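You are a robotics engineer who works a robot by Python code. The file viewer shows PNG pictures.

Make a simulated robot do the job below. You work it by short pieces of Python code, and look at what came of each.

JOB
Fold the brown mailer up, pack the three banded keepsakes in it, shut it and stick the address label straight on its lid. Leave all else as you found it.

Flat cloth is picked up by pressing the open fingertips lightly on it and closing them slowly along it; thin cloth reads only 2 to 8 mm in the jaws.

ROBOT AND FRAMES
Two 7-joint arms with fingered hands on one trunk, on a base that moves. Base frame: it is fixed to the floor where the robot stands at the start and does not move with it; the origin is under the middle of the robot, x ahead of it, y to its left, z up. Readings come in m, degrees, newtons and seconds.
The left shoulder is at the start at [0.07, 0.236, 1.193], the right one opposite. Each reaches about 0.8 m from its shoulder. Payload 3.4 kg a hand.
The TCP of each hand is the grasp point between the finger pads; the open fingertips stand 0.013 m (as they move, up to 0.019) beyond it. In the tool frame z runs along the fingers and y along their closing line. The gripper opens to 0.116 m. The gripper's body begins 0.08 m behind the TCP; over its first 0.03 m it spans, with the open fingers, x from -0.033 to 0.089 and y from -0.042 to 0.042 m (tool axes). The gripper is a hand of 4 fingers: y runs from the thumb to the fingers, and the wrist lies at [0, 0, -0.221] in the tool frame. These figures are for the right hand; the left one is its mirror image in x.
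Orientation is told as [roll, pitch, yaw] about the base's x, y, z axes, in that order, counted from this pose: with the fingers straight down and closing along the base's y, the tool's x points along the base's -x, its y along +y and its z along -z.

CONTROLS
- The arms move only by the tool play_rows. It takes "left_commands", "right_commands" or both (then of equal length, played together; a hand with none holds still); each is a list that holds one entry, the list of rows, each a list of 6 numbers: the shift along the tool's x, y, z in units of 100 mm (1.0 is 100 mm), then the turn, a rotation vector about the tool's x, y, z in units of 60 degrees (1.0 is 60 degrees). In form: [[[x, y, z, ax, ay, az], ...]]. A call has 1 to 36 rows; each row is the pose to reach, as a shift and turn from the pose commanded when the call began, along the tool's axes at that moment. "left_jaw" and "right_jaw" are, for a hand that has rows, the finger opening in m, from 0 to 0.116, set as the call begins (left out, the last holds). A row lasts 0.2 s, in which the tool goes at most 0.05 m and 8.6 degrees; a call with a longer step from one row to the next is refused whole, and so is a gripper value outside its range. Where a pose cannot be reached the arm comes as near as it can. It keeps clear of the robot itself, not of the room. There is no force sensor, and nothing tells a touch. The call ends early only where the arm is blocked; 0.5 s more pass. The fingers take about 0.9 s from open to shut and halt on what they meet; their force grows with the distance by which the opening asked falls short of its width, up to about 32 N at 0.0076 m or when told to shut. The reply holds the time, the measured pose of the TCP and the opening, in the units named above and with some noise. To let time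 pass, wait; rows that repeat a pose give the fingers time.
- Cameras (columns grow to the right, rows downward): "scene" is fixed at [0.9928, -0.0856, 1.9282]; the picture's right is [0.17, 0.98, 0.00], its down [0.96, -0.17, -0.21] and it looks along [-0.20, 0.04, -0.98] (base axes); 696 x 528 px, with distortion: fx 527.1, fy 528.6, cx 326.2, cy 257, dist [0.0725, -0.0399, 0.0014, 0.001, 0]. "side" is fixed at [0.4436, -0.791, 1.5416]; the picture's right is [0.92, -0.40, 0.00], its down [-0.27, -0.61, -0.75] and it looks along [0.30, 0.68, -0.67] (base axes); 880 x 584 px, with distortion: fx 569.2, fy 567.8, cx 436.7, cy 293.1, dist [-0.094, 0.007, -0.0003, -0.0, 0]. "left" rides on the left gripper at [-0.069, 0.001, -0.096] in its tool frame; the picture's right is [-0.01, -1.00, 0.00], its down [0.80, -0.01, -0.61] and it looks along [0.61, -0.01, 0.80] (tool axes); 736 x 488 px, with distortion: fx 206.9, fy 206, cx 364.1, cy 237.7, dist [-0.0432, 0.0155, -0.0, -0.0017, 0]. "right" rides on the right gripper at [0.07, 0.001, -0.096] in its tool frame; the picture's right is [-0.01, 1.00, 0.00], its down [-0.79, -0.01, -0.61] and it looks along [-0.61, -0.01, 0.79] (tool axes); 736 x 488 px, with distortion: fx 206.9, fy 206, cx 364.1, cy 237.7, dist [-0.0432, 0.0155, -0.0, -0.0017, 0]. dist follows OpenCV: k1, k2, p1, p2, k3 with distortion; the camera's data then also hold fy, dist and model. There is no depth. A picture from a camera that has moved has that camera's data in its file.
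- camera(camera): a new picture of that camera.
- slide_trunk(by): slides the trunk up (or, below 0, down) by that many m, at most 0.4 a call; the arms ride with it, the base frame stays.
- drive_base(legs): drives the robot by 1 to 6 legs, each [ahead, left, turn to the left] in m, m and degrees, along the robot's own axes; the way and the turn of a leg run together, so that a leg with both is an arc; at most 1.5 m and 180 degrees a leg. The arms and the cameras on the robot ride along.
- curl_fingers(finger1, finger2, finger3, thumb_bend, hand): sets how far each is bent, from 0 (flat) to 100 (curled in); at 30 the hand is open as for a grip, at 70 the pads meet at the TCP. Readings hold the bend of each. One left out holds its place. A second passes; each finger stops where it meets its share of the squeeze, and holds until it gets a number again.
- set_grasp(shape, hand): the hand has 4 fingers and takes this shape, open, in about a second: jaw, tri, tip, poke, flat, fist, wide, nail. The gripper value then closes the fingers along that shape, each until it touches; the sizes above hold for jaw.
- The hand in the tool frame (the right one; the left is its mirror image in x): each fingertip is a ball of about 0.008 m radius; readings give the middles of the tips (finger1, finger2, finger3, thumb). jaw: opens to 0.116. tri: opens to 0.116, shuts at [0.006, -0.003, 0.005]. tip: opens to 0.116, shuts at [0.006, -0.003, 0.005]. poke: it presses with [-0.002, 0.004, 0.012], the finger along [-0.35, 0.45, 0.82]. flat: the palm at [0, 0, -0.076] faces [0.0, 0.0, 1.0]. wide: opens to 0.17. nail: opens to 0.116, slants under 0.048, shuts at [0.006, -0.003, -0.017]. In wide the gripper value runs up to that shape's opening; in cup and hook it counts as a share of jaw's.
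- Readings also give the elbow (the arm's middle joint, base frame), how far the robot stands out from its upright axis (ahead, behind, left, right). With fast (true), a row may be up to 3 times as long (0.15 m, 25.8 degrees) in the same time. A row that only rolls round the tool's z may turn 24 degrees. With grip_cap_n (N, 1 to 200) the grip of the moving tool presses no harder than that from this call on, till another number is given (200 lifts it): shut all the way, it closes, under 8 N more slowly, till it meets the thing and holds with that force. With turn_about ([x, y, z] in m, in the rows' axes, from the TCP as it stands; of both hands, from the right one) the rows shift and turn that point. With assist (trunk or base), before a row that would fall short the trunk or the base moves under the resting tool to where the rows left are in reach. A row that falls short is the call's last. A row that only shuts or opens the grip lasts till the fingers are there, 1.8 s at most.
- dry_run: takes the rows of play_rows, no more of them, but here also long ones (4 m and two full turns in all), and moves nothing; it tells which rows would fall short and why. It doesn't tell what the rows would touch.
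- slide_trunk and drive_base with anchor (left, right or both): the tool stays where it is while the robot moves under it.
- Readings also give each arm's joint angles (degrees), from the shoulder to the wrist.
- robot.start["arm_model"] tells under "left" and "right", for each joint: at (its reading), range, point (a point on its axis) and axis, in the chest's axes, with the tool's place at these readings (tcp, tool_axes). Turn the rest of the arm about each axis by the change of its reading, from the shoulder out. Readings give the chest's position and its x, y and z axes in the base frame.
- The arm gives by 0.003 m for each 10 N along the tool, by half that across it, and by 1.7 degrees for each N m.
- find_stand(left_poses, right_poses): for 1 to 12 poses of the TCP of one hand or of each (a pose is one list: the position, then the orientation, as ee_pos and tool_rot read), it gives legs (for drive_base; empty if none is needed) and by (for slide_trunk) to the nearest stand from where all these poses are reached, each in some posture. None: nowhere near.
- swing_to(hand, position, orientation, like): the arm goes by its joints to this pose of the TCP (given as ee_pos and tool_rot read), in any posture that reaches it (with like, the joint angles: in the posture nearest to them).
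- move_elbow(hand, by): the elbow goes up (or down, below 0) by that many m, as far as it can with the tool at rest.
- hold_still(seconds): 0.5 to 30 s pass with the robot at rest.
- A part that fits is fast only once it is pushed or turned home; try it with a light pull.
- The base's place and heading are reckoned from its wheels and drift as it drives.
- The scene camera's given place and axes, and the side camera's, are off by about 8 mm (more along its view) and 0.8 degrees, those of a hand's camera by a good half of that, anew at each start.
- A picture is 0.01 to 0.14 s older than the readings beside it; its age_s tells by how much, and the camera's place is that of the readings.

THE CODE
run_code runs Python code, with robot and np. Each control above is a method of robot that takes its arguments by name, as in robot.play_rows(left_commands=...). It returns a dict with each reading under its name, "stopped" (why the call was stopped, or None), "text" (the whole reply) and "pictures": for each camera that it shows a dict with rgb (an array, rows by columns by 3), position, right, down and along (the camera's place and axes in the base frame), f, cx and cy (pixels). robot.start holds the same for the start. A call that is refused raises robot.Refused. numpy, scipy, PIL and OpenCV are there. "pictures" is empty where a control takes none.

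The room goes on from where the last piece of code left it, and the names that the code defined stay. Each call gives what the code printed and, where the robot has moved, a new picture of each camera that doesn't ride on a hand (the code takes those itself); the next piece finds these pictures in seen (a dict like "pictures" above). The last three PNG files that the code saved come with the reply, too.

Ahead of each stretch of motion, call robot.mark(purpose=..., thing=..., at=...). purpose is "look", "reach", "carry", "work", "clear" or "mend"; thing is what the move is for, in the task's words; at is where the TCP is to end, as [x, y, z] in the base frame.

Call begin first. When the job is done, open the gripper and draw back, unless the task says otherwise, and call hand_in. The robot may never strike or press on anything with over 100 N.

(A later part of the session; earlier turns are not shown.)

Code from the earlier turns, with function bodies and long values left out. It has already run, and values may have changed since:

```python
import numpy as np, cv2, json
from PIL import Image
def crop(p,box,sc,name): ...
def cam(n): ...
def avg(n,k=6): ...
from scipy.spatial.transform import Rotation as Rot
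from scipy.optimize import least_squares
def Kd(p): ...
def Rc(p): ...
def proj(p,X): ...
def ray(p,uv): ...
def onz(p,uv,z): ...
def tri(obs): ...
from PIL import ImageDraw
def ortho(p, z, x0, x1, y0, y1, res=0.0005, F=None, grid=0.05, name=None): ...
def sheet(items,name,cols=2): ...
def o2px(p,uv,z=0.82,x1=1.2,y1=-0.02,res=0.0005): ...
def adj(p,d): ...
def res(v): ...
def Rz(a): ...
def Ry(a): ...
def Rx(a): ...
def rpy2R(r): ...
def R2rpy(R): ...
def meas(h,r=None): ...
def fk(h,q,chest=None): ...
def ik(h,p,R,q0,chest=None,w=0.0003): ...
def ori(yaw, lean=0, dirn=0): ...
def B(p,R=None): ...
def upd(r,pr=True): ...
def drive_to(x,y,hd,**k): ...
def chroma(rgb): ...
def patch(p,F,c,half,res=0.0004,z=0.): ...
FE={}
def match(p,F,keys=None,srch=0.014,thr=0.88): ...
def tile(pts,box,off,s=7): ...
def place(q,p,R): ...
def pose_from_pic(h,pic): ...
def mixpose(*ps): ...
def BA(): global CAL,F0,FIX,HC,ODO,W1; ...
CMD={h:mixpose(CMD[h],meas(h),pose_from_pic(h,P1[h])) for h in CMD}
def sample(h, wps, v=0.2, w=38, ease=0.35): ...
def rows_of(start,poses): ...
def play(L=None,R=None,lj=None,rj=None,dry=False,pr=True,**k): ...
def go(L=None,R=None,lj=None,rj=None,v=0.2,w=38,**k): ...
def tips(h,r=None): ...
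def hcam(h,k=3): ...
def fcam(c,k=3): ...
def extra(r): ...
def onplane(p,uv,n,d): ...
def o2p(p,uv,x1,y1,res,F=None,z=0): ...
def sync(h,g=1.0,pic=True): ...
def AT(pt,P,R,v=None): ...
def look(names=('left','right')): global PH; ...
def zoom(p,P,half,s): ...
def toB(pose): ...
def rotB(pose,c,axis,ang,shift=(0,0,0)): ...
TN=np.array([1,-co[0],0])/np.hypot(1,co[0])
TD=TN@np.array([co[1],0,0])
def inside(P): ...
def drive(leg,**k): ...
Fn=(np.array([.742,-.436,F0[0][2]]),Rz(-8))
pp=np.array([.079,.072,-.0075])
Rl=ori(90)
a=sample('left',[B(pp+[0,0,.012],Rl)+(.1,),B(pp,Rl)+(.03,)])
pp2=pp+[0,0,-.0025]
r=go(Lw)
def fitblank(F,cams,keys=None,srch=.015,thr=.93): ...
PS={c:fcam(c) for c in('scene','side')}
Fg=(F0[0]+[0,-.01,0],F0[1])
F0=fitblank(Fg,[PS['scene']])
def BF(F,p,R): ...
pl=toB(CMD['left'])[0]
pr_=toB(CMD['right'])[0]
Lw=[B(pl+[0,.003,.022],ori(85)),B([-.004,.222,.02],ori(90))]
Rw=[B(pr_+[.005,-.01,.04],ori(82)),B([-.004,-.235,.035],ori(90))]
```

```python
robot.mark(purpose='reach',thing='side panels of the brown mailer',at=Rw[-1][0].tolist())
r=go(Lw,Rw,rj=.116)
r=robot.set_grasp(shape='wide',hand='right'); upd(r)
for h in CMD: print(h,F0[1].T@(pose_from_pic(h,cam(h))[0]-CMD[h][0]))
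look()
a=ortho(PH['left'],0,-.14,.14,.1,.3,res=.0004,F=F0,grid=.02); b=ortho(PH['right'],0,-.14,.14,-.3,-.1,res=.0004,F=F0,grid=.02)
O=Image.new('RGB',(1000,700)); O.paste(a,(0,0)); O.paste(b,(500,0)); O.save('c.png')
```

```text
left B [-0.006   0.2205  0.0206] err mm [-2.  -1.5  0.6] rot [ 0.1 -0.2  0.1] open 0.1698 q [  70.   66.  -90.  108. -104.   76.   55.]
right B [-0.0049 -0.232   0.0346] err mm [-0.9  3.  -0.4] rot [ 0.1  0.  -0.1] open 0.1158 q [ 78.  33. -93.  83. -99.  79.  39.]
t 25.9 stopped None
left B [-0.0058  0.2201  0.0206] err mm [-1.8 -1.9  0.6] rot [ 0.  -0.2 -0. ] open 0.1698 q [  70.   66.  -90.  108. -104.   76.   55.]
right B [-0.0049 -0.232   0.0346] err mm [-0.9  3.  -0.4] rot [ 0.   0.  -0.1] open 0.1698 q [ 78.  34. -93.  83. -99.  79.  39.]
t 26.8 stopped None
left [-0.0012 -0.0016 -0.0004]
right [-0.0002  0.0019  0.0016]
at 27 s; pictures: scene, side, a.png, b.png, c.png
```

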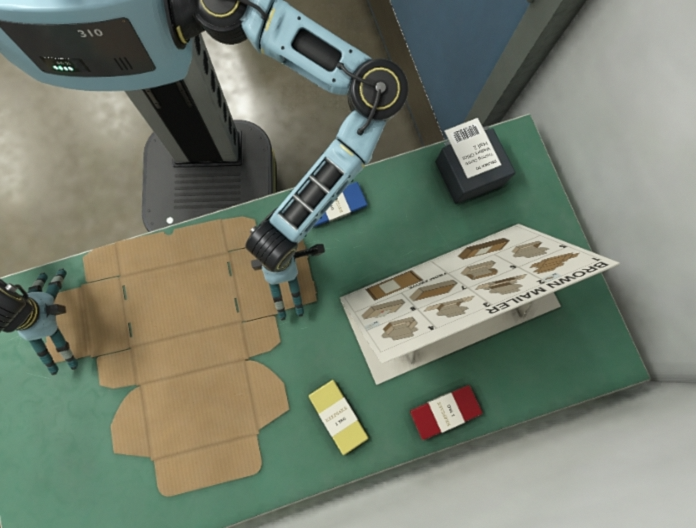

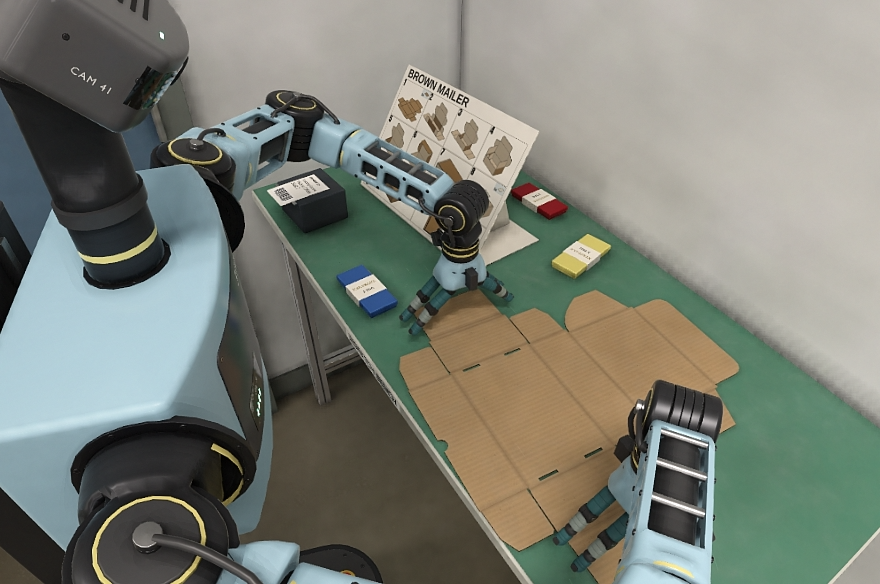

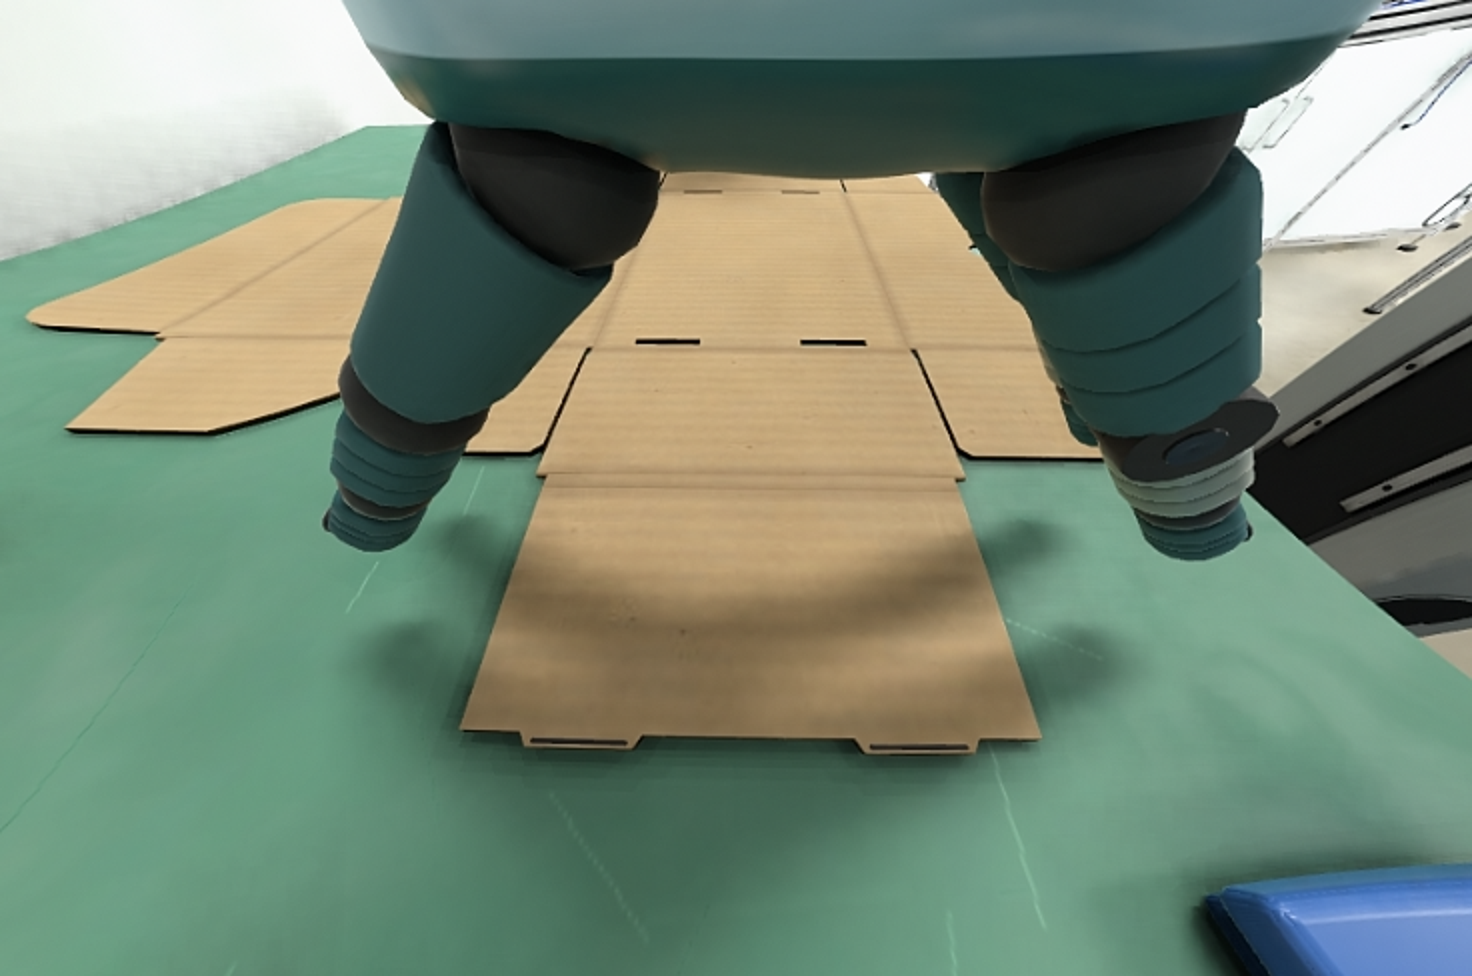

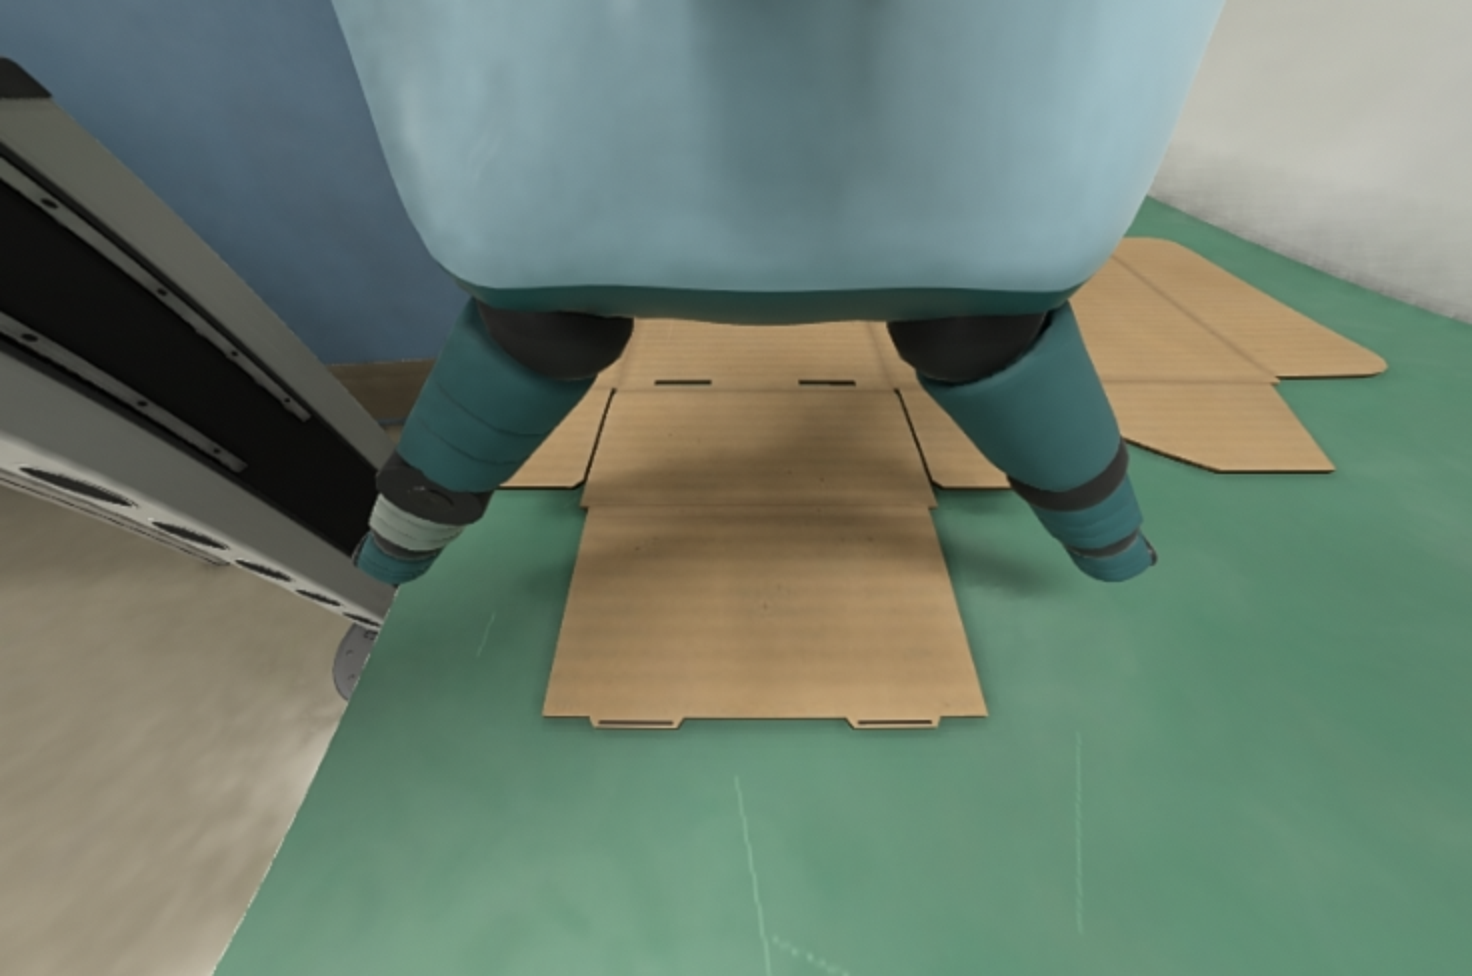

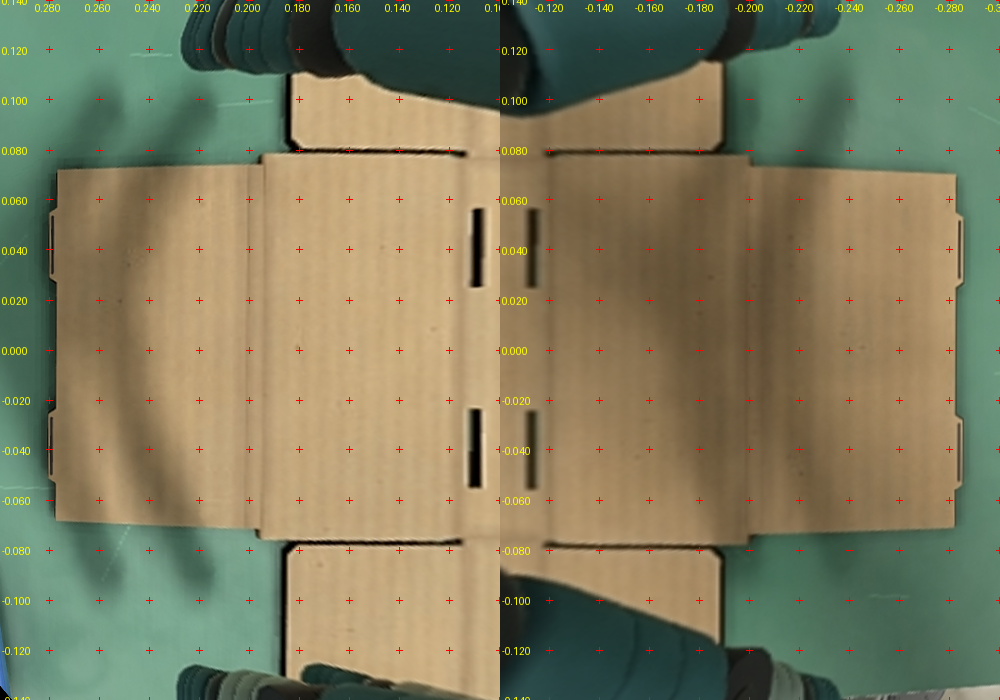

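```python
def shift_fixed(d):
    global F0,TD
    d=np.array(d,float)
    for c in FIX: FIX[c]['position']=FIX[c]['position']+d
    F0=(F0[0]+d,F0[1]); TD+=TN@d
shift_fixed(F0[1]@np.array([.001,-.0022,0]))
for h in CMD: sync(h,1.0)
Rl=ori(90); zt=-.0103
def Fmix(a): 
    y0=np.degrees(np.arctan2(F0[1][1,0],F0[1][0,0])); return F0[0]*(1-a)+Fn[0]*a,Rz(y0*(1-a)-8*a)
Fn=(np.array([.743,-.432,F0[0][2]]),Rz(-8))
Ld=sample('left',[B([-.005,.221,.004],Rl)+(.08,),B([-.005,.221,zt],Rl)+(.03,)]); Rd=sample('right',[B([-.006,-.235,.004],Rl)+(.1,),B([-.006,-.235,zt],Rl)+(.03,)])
n=max(len(Ld),len(Rd)); Ld+=[Ld[-1]]*(n-len(Ld)); Rd+=[Rd[-1]]*(n-len(Rd))
pL=np.array([-.0135,.2115,zt]); pR=np.array([-.0165,-.235,zt])
for f in(.35,.8): Ld.append(B(np.array([-.005,.221,zt])*(1-f)+pL*f,Rl)); Rd.append(B(np.array([-.006,-.235,zt])*(1-f)+pR*f,Rl))
for a in np.r_[np.linspace(.03,.96,11),1]:
    F=Fmix(a); Ld.append(BF(F,pL,Rl)); Rd.append(BF(F,pR,Rl))
play(Ld,Rd,dry=True)
robot.mark(purpose='carry',thing='brown mailer',at=Rd[-1][0].tolist())
r=play(Ld,Rd)
PS={c:fcam(c) for c in('scene','side')}
ortho(PS['scene'],0,-.25,.42,-.36,.45,res=.0007,F=Fn,grid=.05,name='c.png'); look()
```

```text
20 rows: every row is in reach
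left fingertips at the last pose, as now bent (base frame): [[0.668, -0.187, 0.826], [0.664, -0.225, 0.826], [0.85, -0.251, 0.826], [0.856, -0.214, 0.827]]
right fingertips at the last pose, as now bent (base frame): [[0.599, -0.671, 0.824], [0.604, -0.633, 0.824], [0.79, -0.659, 0.825], [0.786, -0.696, 0.826]]
left B [-0.0277  0.1518 -0.0085] err mm [-0.   1.3  1.8] rot [-0.2  0.1  0.2] open 0.1699 q [  67.   55.  -91.  107. -109.   75.   56.]
right B [-0.1137 -0.2906 -0.0094] err mm [ 0.  -3.   0.9] rot [ 0.1 -0.4  0.3] open 0.1698 q [  73.   56.  -98.  107. -107.   71.   54.]
t 31.5 stopped None
at 31 s; pictures: scene, side, c.png, a.png, b.png
```

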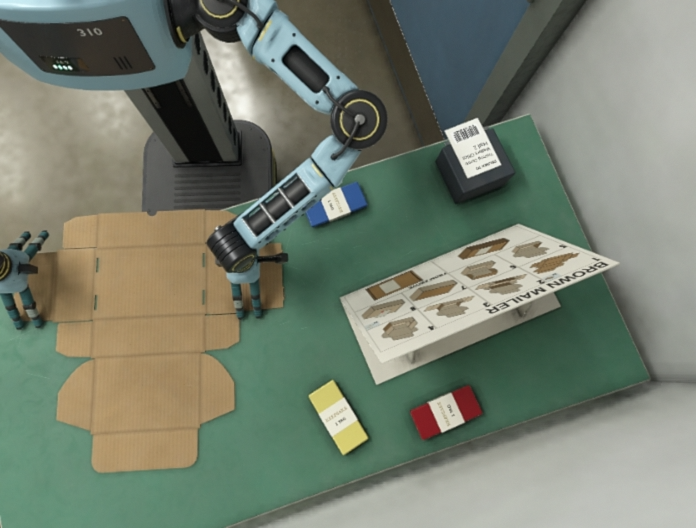

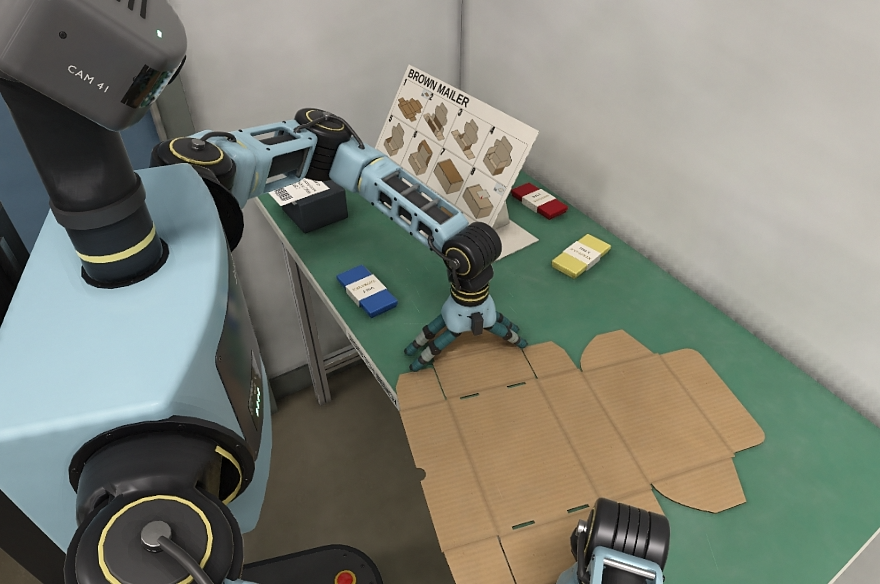

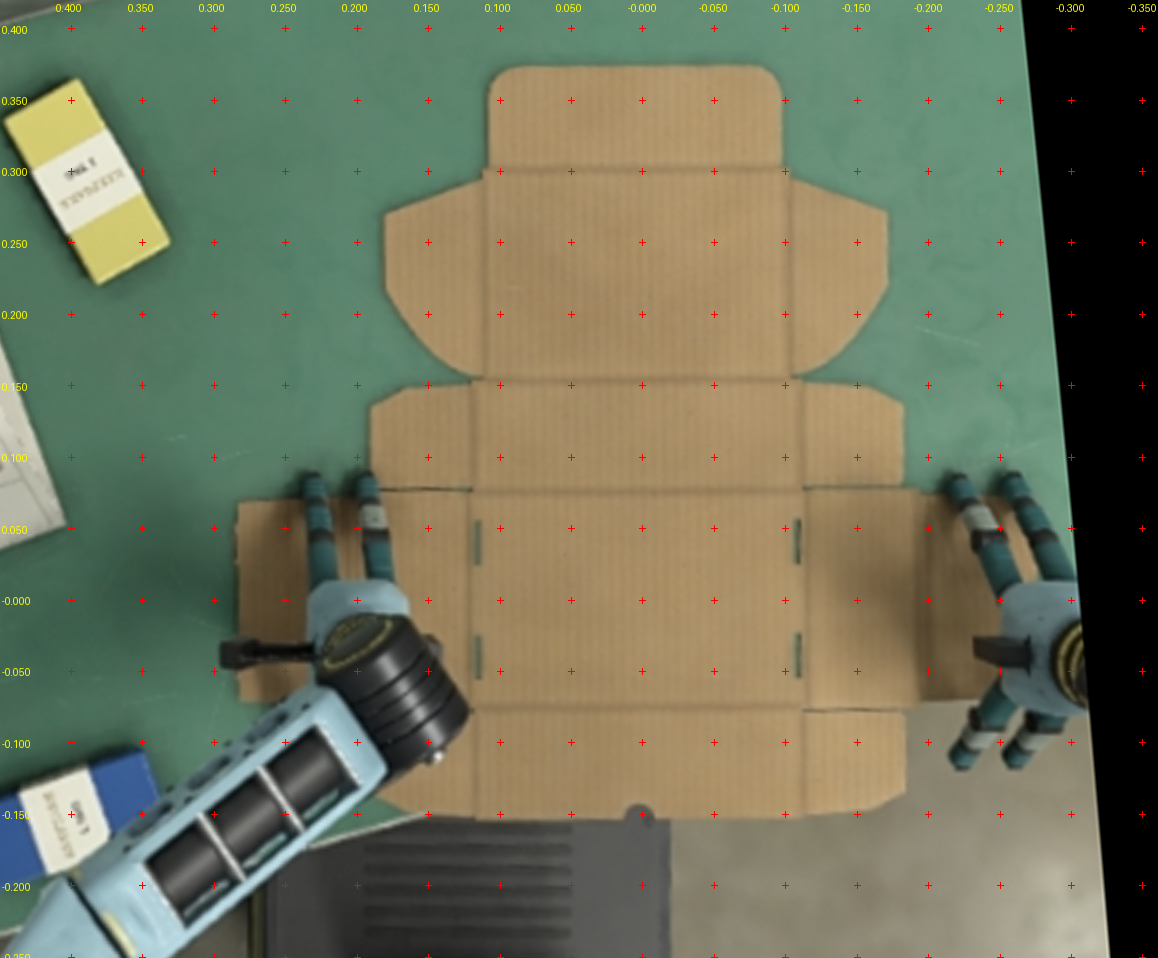

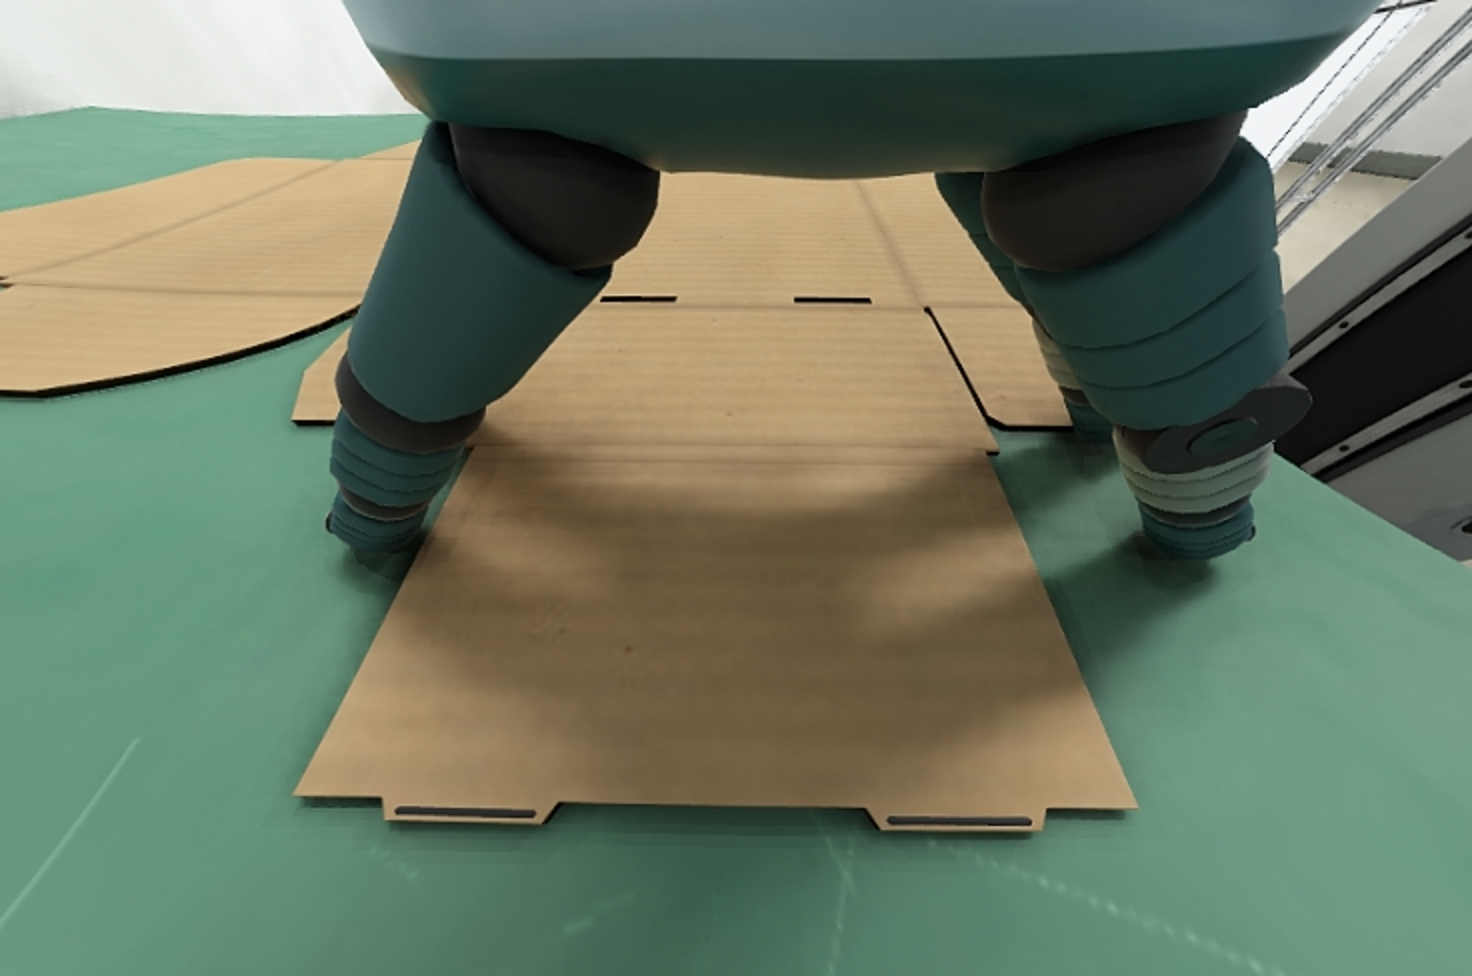

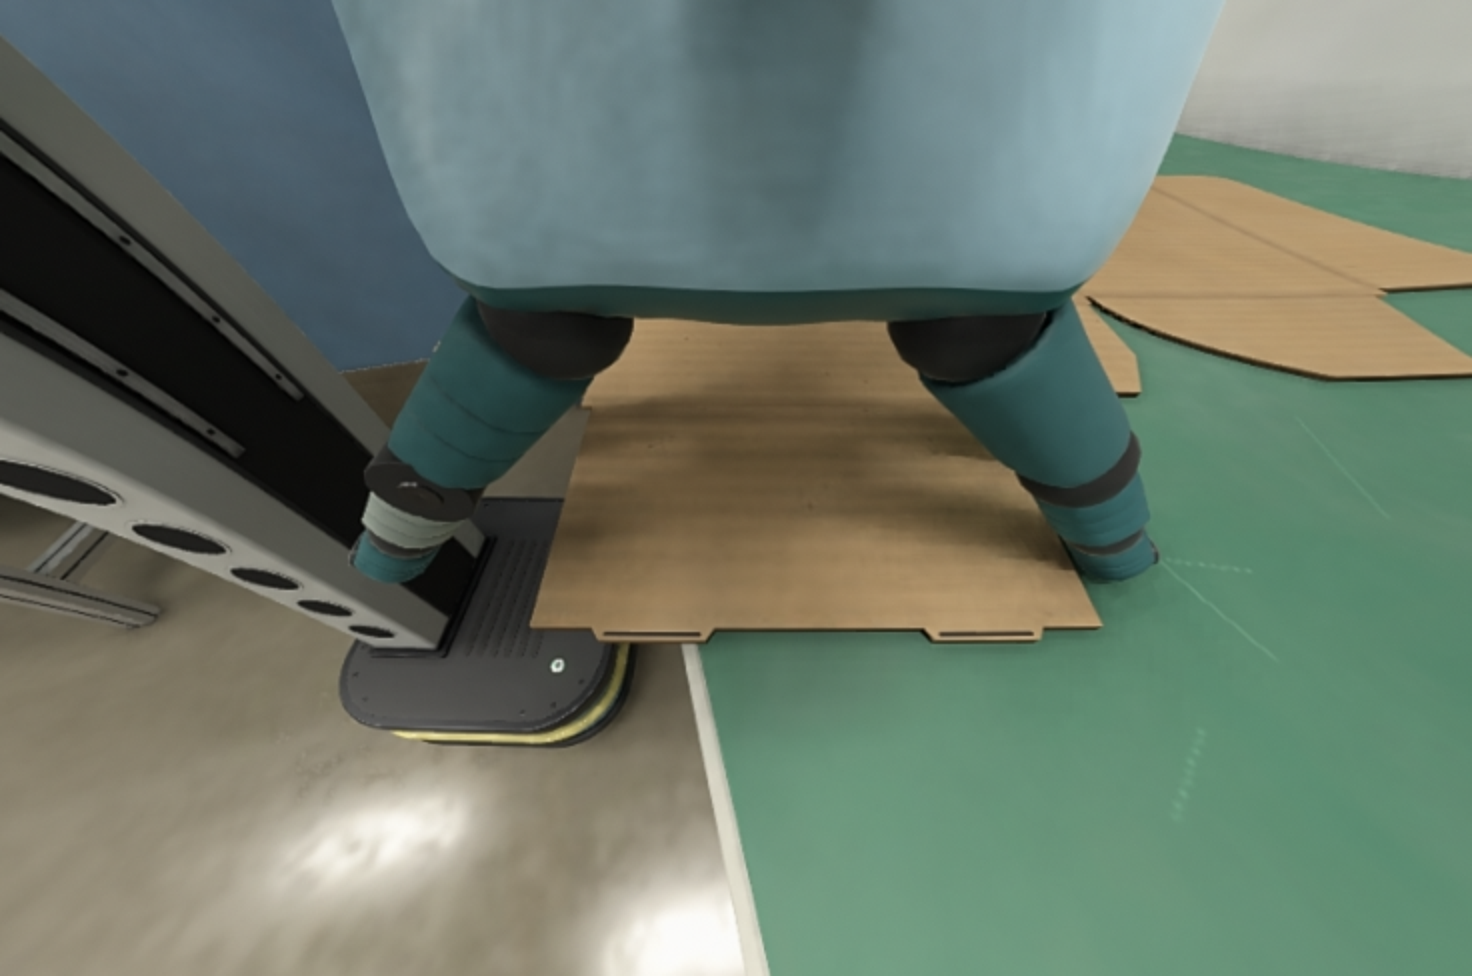

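```python
F0=fitblank((Fn[0]+Fn[1]@[0,.002,0],Fn[1]),[PS['scene'],PS['side']])
print('inside',[float(inside(B(P))[0].round(3)) for P in([0,0,0],[-.1535,-.05,0],[-.0757,-.118,0],[-.07,-.28,0])])
pl=toB(CMD['left'])[0]; pr_=toB(CMD['right'])[0]
Lw=[B(pl+[.006,.002,.018],Rl)+(.08,),B([.06,.11,.016],Rl),B([.072,.095,.002],Rl)+(.08,),B([.072,.095,-.0095],Rl)+(.03,)]
Rn=ori(90,20,180); NP=np.array([0,.031,-.018])
Rw=[B(pr_+[.005,0,.022],Rl)+(.08,),AT(NP,[-.172,-.05,.045],Rn)]
go(Lw,Rw,dry=True)
robot.mark(purpose='reach',thing='front wall of the brown mailer',at=Rw[-1][0].tolist())
r=go(Lw,Rw)
r=robot.set_grasp(shape='nail',hand='right'); upd(r); print(tips('right'))
```

```text
fit [ 0.7444 -0.4279 -7.6511] 37 med res mm 0.32966843378040567
inside [0.105, -0.056, 0.001, -0.037]
10 rows: every row is in reach
left fingertips at the last pose, as now bent (base frame): [[0.737, -0.31, 0.828], [0.732, -0.348, 0.828], [0.921, -0.373, 0.827], [0.924, -0.336, 0.827]]
right fingertips at the last pose, as now bent (base frame): [[0.506, -0.468, 0.841], [0.511, -0.43, 0.841], [0.688, -0.454, 0.906], [0.683, -0.49, 0.906]]
left B [ 0.072   0.0966 -0.0071] err mm [-0.   1.6  2.4] rot [-0.1  0.2  0.3] open 0.1699 q [  70.   26.  -90.   78. -106.   78.   55.]
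right B [-0.1381 -0.0503  0.0369] err mm [-1.4 -0.3 -1.8] rot [-0.1  0.  -0. ] open 0.1661 q [  68.   28. -102.  134. -139.   95.  108.]
t 34.4 stopped None
left B [ 0.0727  0.0969 -0.0063] err mm [0.7 1.9 3.2] rot [-0.2 -0.2  0.4] open 0.1696 q [  70.   26.  -90.   78. -106.   78.   55.]
right B [-0.1377 -0.0504  0.037 ] err mm [-1.  -0.4 -1.7] rot [-0.  0. -0.] open 0.115 q [  68.   28. -102.  134. -139.   95.  108.]
t 35.3 stopped None
[[-0.2001 -0.069   0.0096]
 [-0.1992 -0.0311  0.0101]
 [-0.074  -0.0324  0.0569]
 [-0.0735 -0.0687  0.0554]]
at 35 s; pictures: scene, side
```

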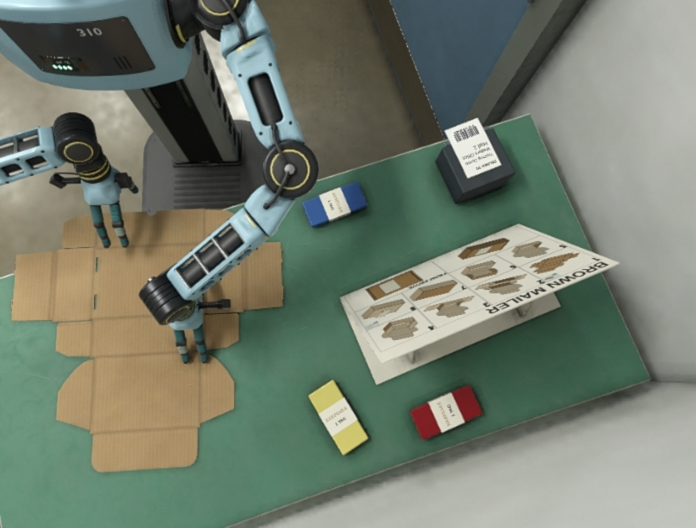

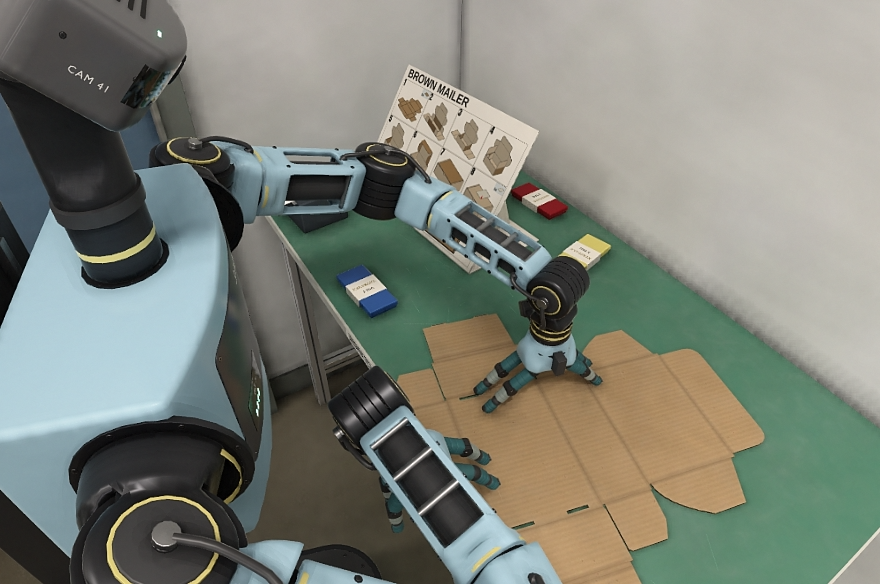

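```python
sync('right',.8)
def arcpt(th,r,off=.0103):
    t=np.radians(th); return np.array([-.0757-r*np.cos(t)-off*np.sin(t),0,r*np.sin(t)-off*np.cos(t)])
NP=np.array([0,.030,-.018]); Y=np.array([0,-.05,0])
Rw=[AT(NP,[-.172,-.05,.005],Rn,.05),AT(NP,[-.165,-.05,-.009],Rn,.05),AT(NP,[-.145,-.05,-.009],Rn,.05)]
for th,ln in((8,20),(25,18),(45,14),(65,9),(85,4),(100,1),(115,0)): Rw.append(AT(NP,arcpt(th,.061)+Y,ori(90,ln,180),.06))
go(None,Rw,dry=True)
robot.mark(purpose='work',thing='front wall of the brown mailer',at=Rw[-1][0].tolist())
r=go(None,Rw,rj=.044); print(tips('right'),r['right_fingertips'])
look()
```

```text
20 rows: every row is in reach
right fingertips at the last pose, as now bent (base frame): [[0.641, -0.484, 0.86], [0.646, -0.447, 0.86], [0.778, -0.464, 0.86], [0.774, -0.501, 0.86]]
left B [ 0.0722  0.0968 -0.006 ] err mm [0.2 1.8 3.5] rot [-0.1 -0.1  0.5] open 0.1688 q [  71.   26.  -90.   78. -106.   78.   55.]
right B [-0.03   -0.0516  0.0415] err mm [-0.8 -1.6 -0.2] rot [ 0.  -0.4  0.5] open 0.0434 q [  73.   26.  -91.  103. -107.   85.   76.]
t 40.0 stopped None
[[-0.0575 -0.0712  0.0564]
 [-0.0576 -0.0326  0.0564]
 [-0.004  -0.0326  0.0566]
 [-0.0033 -0.0703  0.057 ]] [[0.0194, 0.0275, -0.0152], [-0.0192, 0.0273, -0.0151], [-0.0188, -0.0263, -0.0149], [0.0189, -0.0267, -0.0154]]
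at 40 s; pictures: scene, side, a.png, b.png
```

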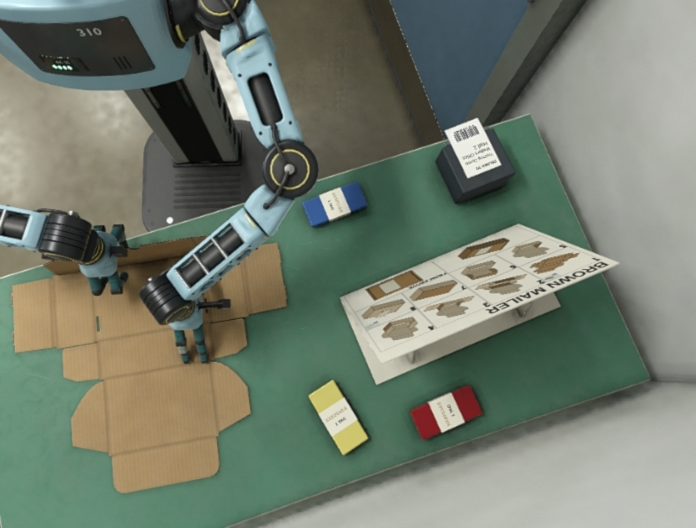

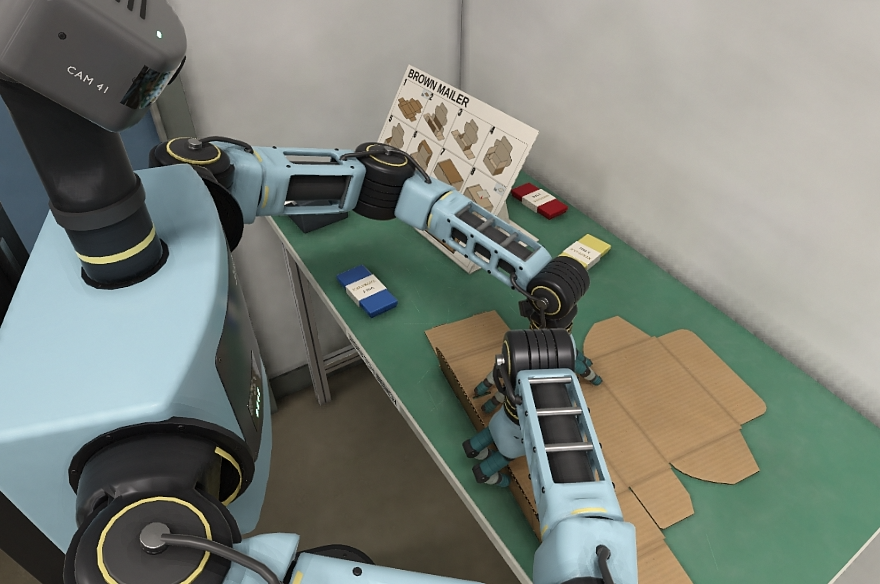

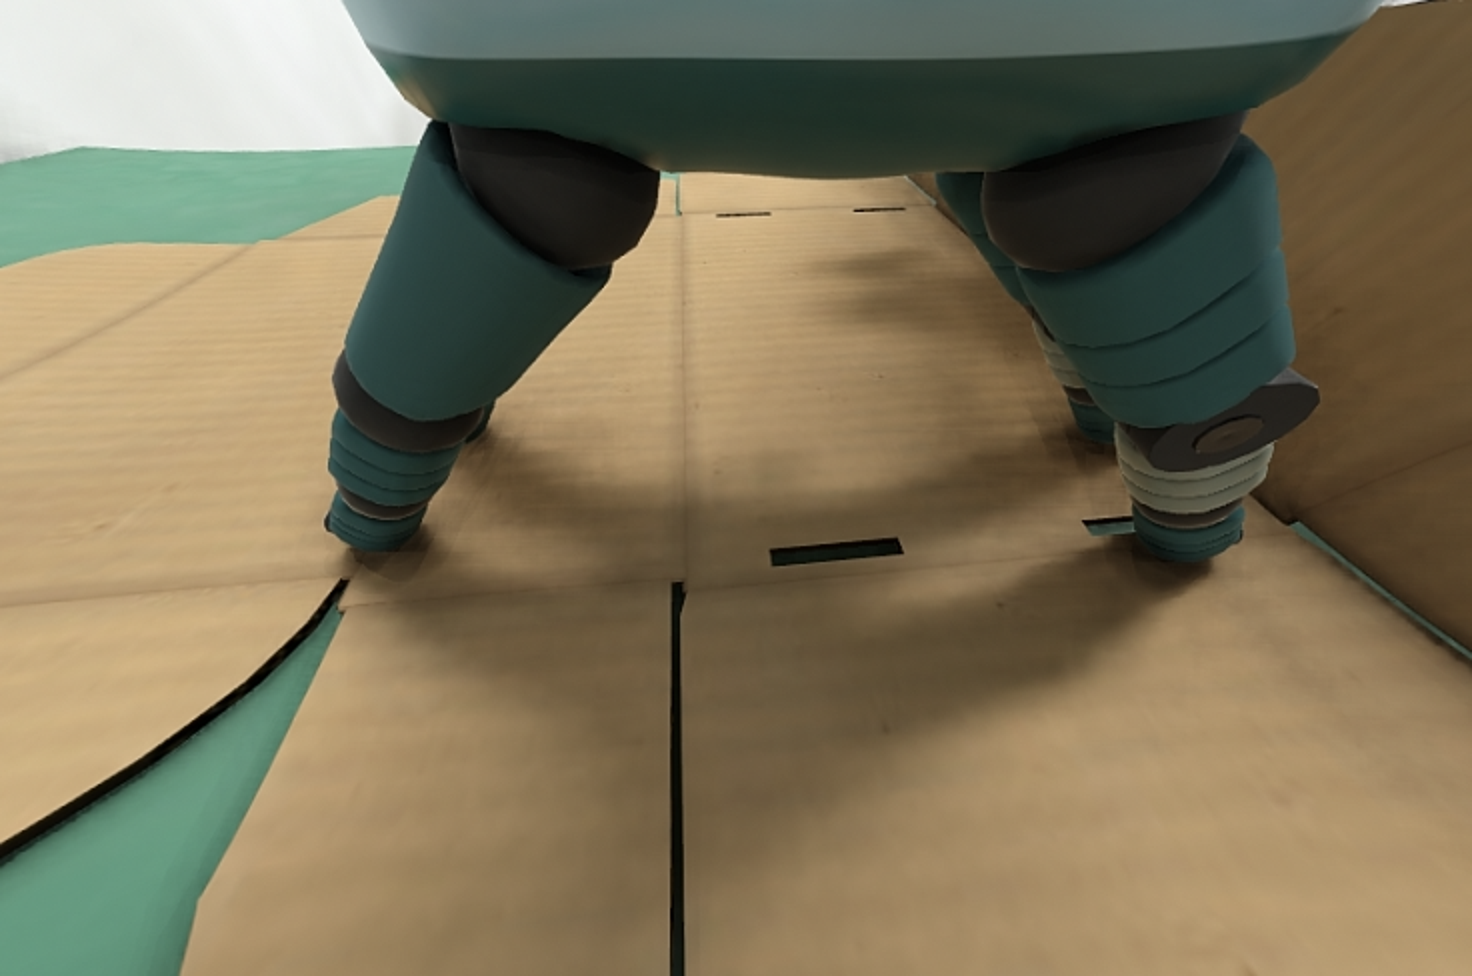

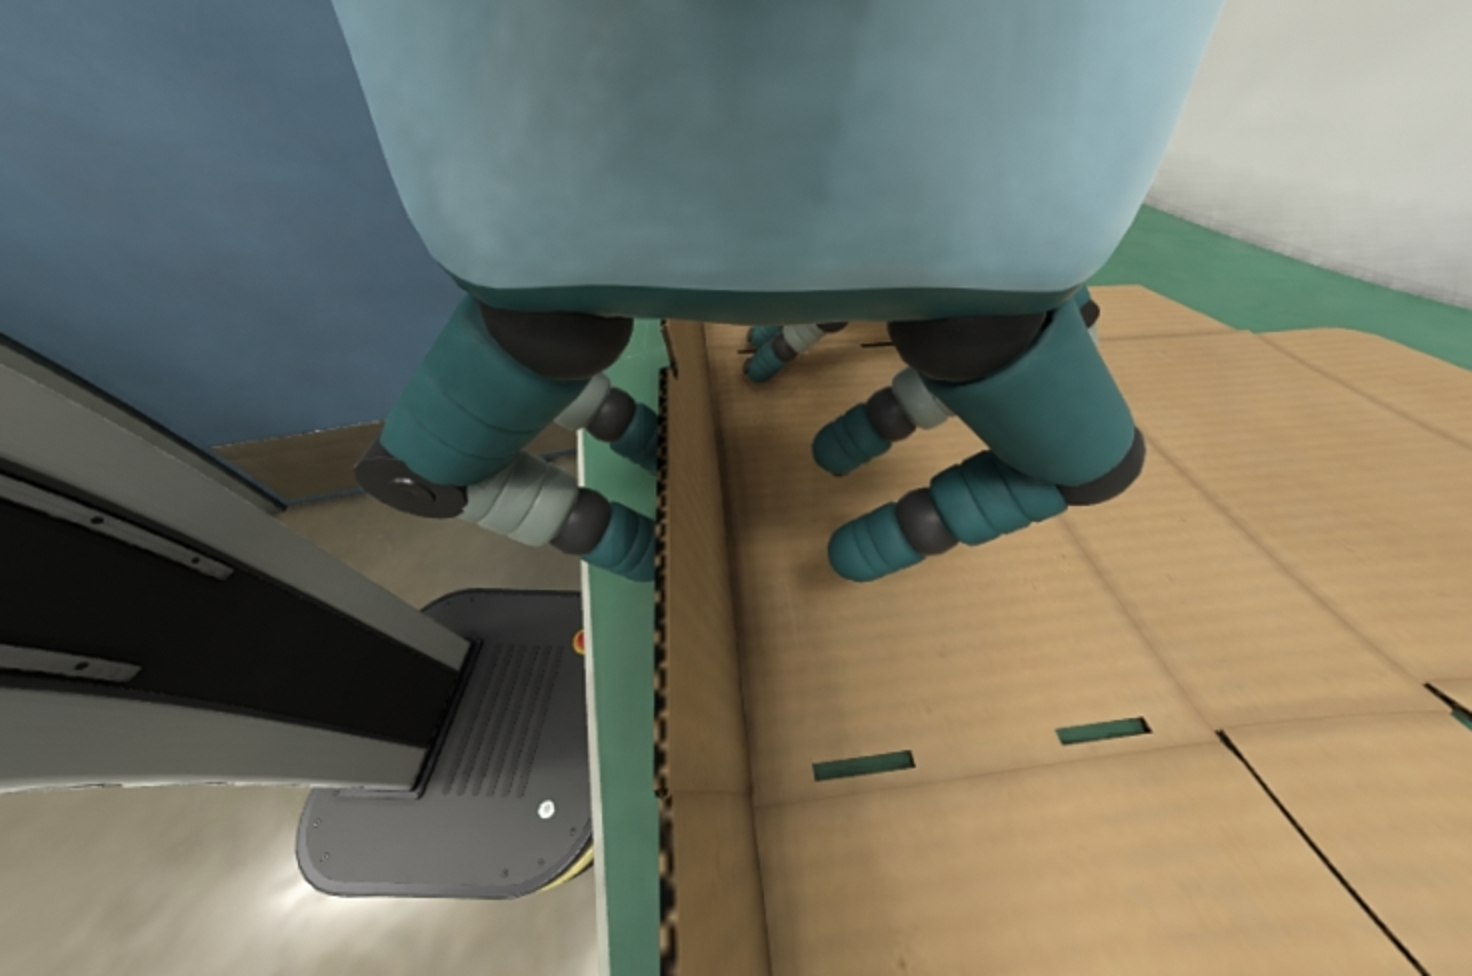

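```python
A0=dict(f=0,b=0,lid=0,tuck=0,fL=0,fR=0,bL=0,bR=0,dL=0,dR=0,oL=0,sL=0,iL=0,oR=0,sR=0,iR=0)
def hinge(p,ax,a):
    Q=Rot.from_rotvec(np.array(ax,float)*np.radians(a)).as_matrix(); T=np.eye(4); T[:3,:3]=Q; T[:3,3]=np.array(p)-Q@np.array(p); return T
def panels(A):
    A={**A0,**A}; o={}; I=np.eye(4)
    o['base']=(I,[(-.0757,-.118),(.0757,-.118),(.0757,.118),(-.0757,.118)])
    Tf=hinge([-.0757,0,0],[0,1,0],A['f']); Tb=hinge([.0757,0,0],[0,-1,0],A['b']); Tl=Tb@hinge([.1535,0,0],[0,-1,0],A['lid']); Tt=Tl@hinge([.302,0,0],[0,-1,0],A['tuck'])
    o['f']=(Tf,[(-.0757,-.115),(-.1535,-.115),(-.1535,.115),(-.0757,.115)]); o['b']=(Tb,[(.0757,-.115),(.1535,-.115),(.1535,.115),(.0757,.115)])
    o['lid']=(Tl,[(.1535,-.107),(.302,-.107),(.302,.107),(.1535,.107)]); o['tuck']=(Tt,[(.302,-.103),(.356,-.103),(.369,-.098),(.374,-.085),(.374,.085),(.369,.098),(.356,.103),(.302,.103)])
    for s,n in((1,'L'),(-1,'R')):
        for w,T,g in(('f',Tf,-1),('b',Tb,1)):
            o[w+n]=(T@hinge([0,s*.115,0],[s,0,0],A[w+n]),[(g*x,s*y) for x,y in((.0795,.115),(.0795,.183),(.083,.1865),(.137,.1865),(.149,.161),(.1518,.115))])
        o['d'+n]=(Tl@hinge([0,s*.107,0],[s,0,0],A['d'+n]),[(x,s*y) for x,y in((.157,.107),(.160,.122),(.171,.139),(.191,.157),(.22,.1765),(.271,.1765),(.295,.107))])
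        To=hinge([0,s*.118,0],[s,0,0],A['o'+n]); Ts=To@hinge([0,s*.197,0],[s,0,0],A['s'+n]); Ti=Ts@hinge([0,s*.203,0],[s,0,0],A['i'+n])
        o['o'+n]=(To,[(-.077,s*.118),(-.077,s*.197),(.077,s*.197),(.077,s*.118)]); o['s'+n]=(Ts,[(-.073,s*.197),(-.073,s*.203),(.073,s*.203),(.073,s*.197)])
        o['i'+n]=(Ti,[(x,s*y) for x,y in((-.073,.203),(-.070,.280),(-.056,.280),(-.054,.283),(-.026,.283),(-.024,.280),(.024,.280),(.026,.283),(.054,.283),(.056,.280),(.070,.280),(.073,.203))])
        for g in(1,-1): o['slot'+n+str(g)]=(I,[(g*.0245,s*.1097),(g*.0555,s*.1097),(g*.0555,s*.1143),(g*.0245,s*.1143)])
    return o
def mpt(A,pan,xy,dz=0): return (panels(A)[pan][0]@np.array([xy[0],xy[1],dz,1]))[:3]
def polys(A,F=None):
    F=F or F0; return {k:(np.c_[np.array(v),np.zeros(len(v)),np.ones(len(v))]@T.T)[:,:3]@F[1].T+F[0] for k,(T,v) in panels(A).items()}
def overlay(q,A,name,box=None,s=2,F=None,flip=False,only=None):
    H,W=q['rgb'].shape[:2]; box=box or (0,0,W,H); im=Image.fromarray(q['rgb']).crop(box); im=im.resize((int(im.width*s),int(im.height*s)),Image.BICUBIC); d=ImageDraw.Draw(im)
    for k,P in polys(A,F).items():
        if only and k not in only: continue
        for a,b in zip(P,np.roll(P,-1,0)):
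            X=a+np.linspace(0,1,14)[:,None]*(b-a); c=(X-q['position'])@Rc(q).T; ok=(c[:,2]>.005)&(np.hypot(c[:,0],c[:,1])<2.1*c[:,2]); uv=(proj(q,X)-box[:2]+.5)*s
            for i in range(13):
                if ok[i] and ok[i+1]: d.line([*uv[i],*uv[i+1]],fill=(255,0,0) if k[0] in 'ifl' or k.startswith('slot') else (0,120,255),width=1)
    if flip: im=im.rotate(180)
    if name: im.save(name)
    return im
PS={c:fcam(c) for c in('scene','side')}
Fold=F0
Fg=(F0[0]+F0[1]@[.034,.005,0],Rz(-.5))
F0=fitblank(Fg,[PS['scene'],PS['side']],keys=[k for k in FE if k[1:] in('sb','tb','e1','e3','d1','d0','tk','d2')],srch=.022)
print('moved',Fold[1].T@(F0[0]-Fold[0]),'inside',[float(inside(B(P))[0].round(3)) for P in([0,0,0],[-.07,-.28,0])])
print(tips('left'),tips('right'),sep='\n')
A=dict(f=80)
overlay(PH['right'],A,'a.png',flip=True); overlay(PS['scene'],A,'b.png',(0,200,320,510),4)
```

```text
fit [ 0.7764 -0.4303 -0.8036] 25 med res mm 0.2847993149663608
moved [0.032  0.0018 0.    ] inside [0.137, 0.026]
[[-0.0392  0.1183  0.0065]
 [-0.0455  0.0814  0.0084]
 [ 0.141   0.0597  0.0065]
 [ 0.1467  0.0976  0.0081]]
[[-0.0976 -0.0619  0.0564]
 [-0.0931 -0.0235  0.0564]
 [-0.0399 -0.0299  0.0566]
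 [-0.0437 -0.0674  0.057 ]]
at 40 s; pictures: a.png, b.png
```

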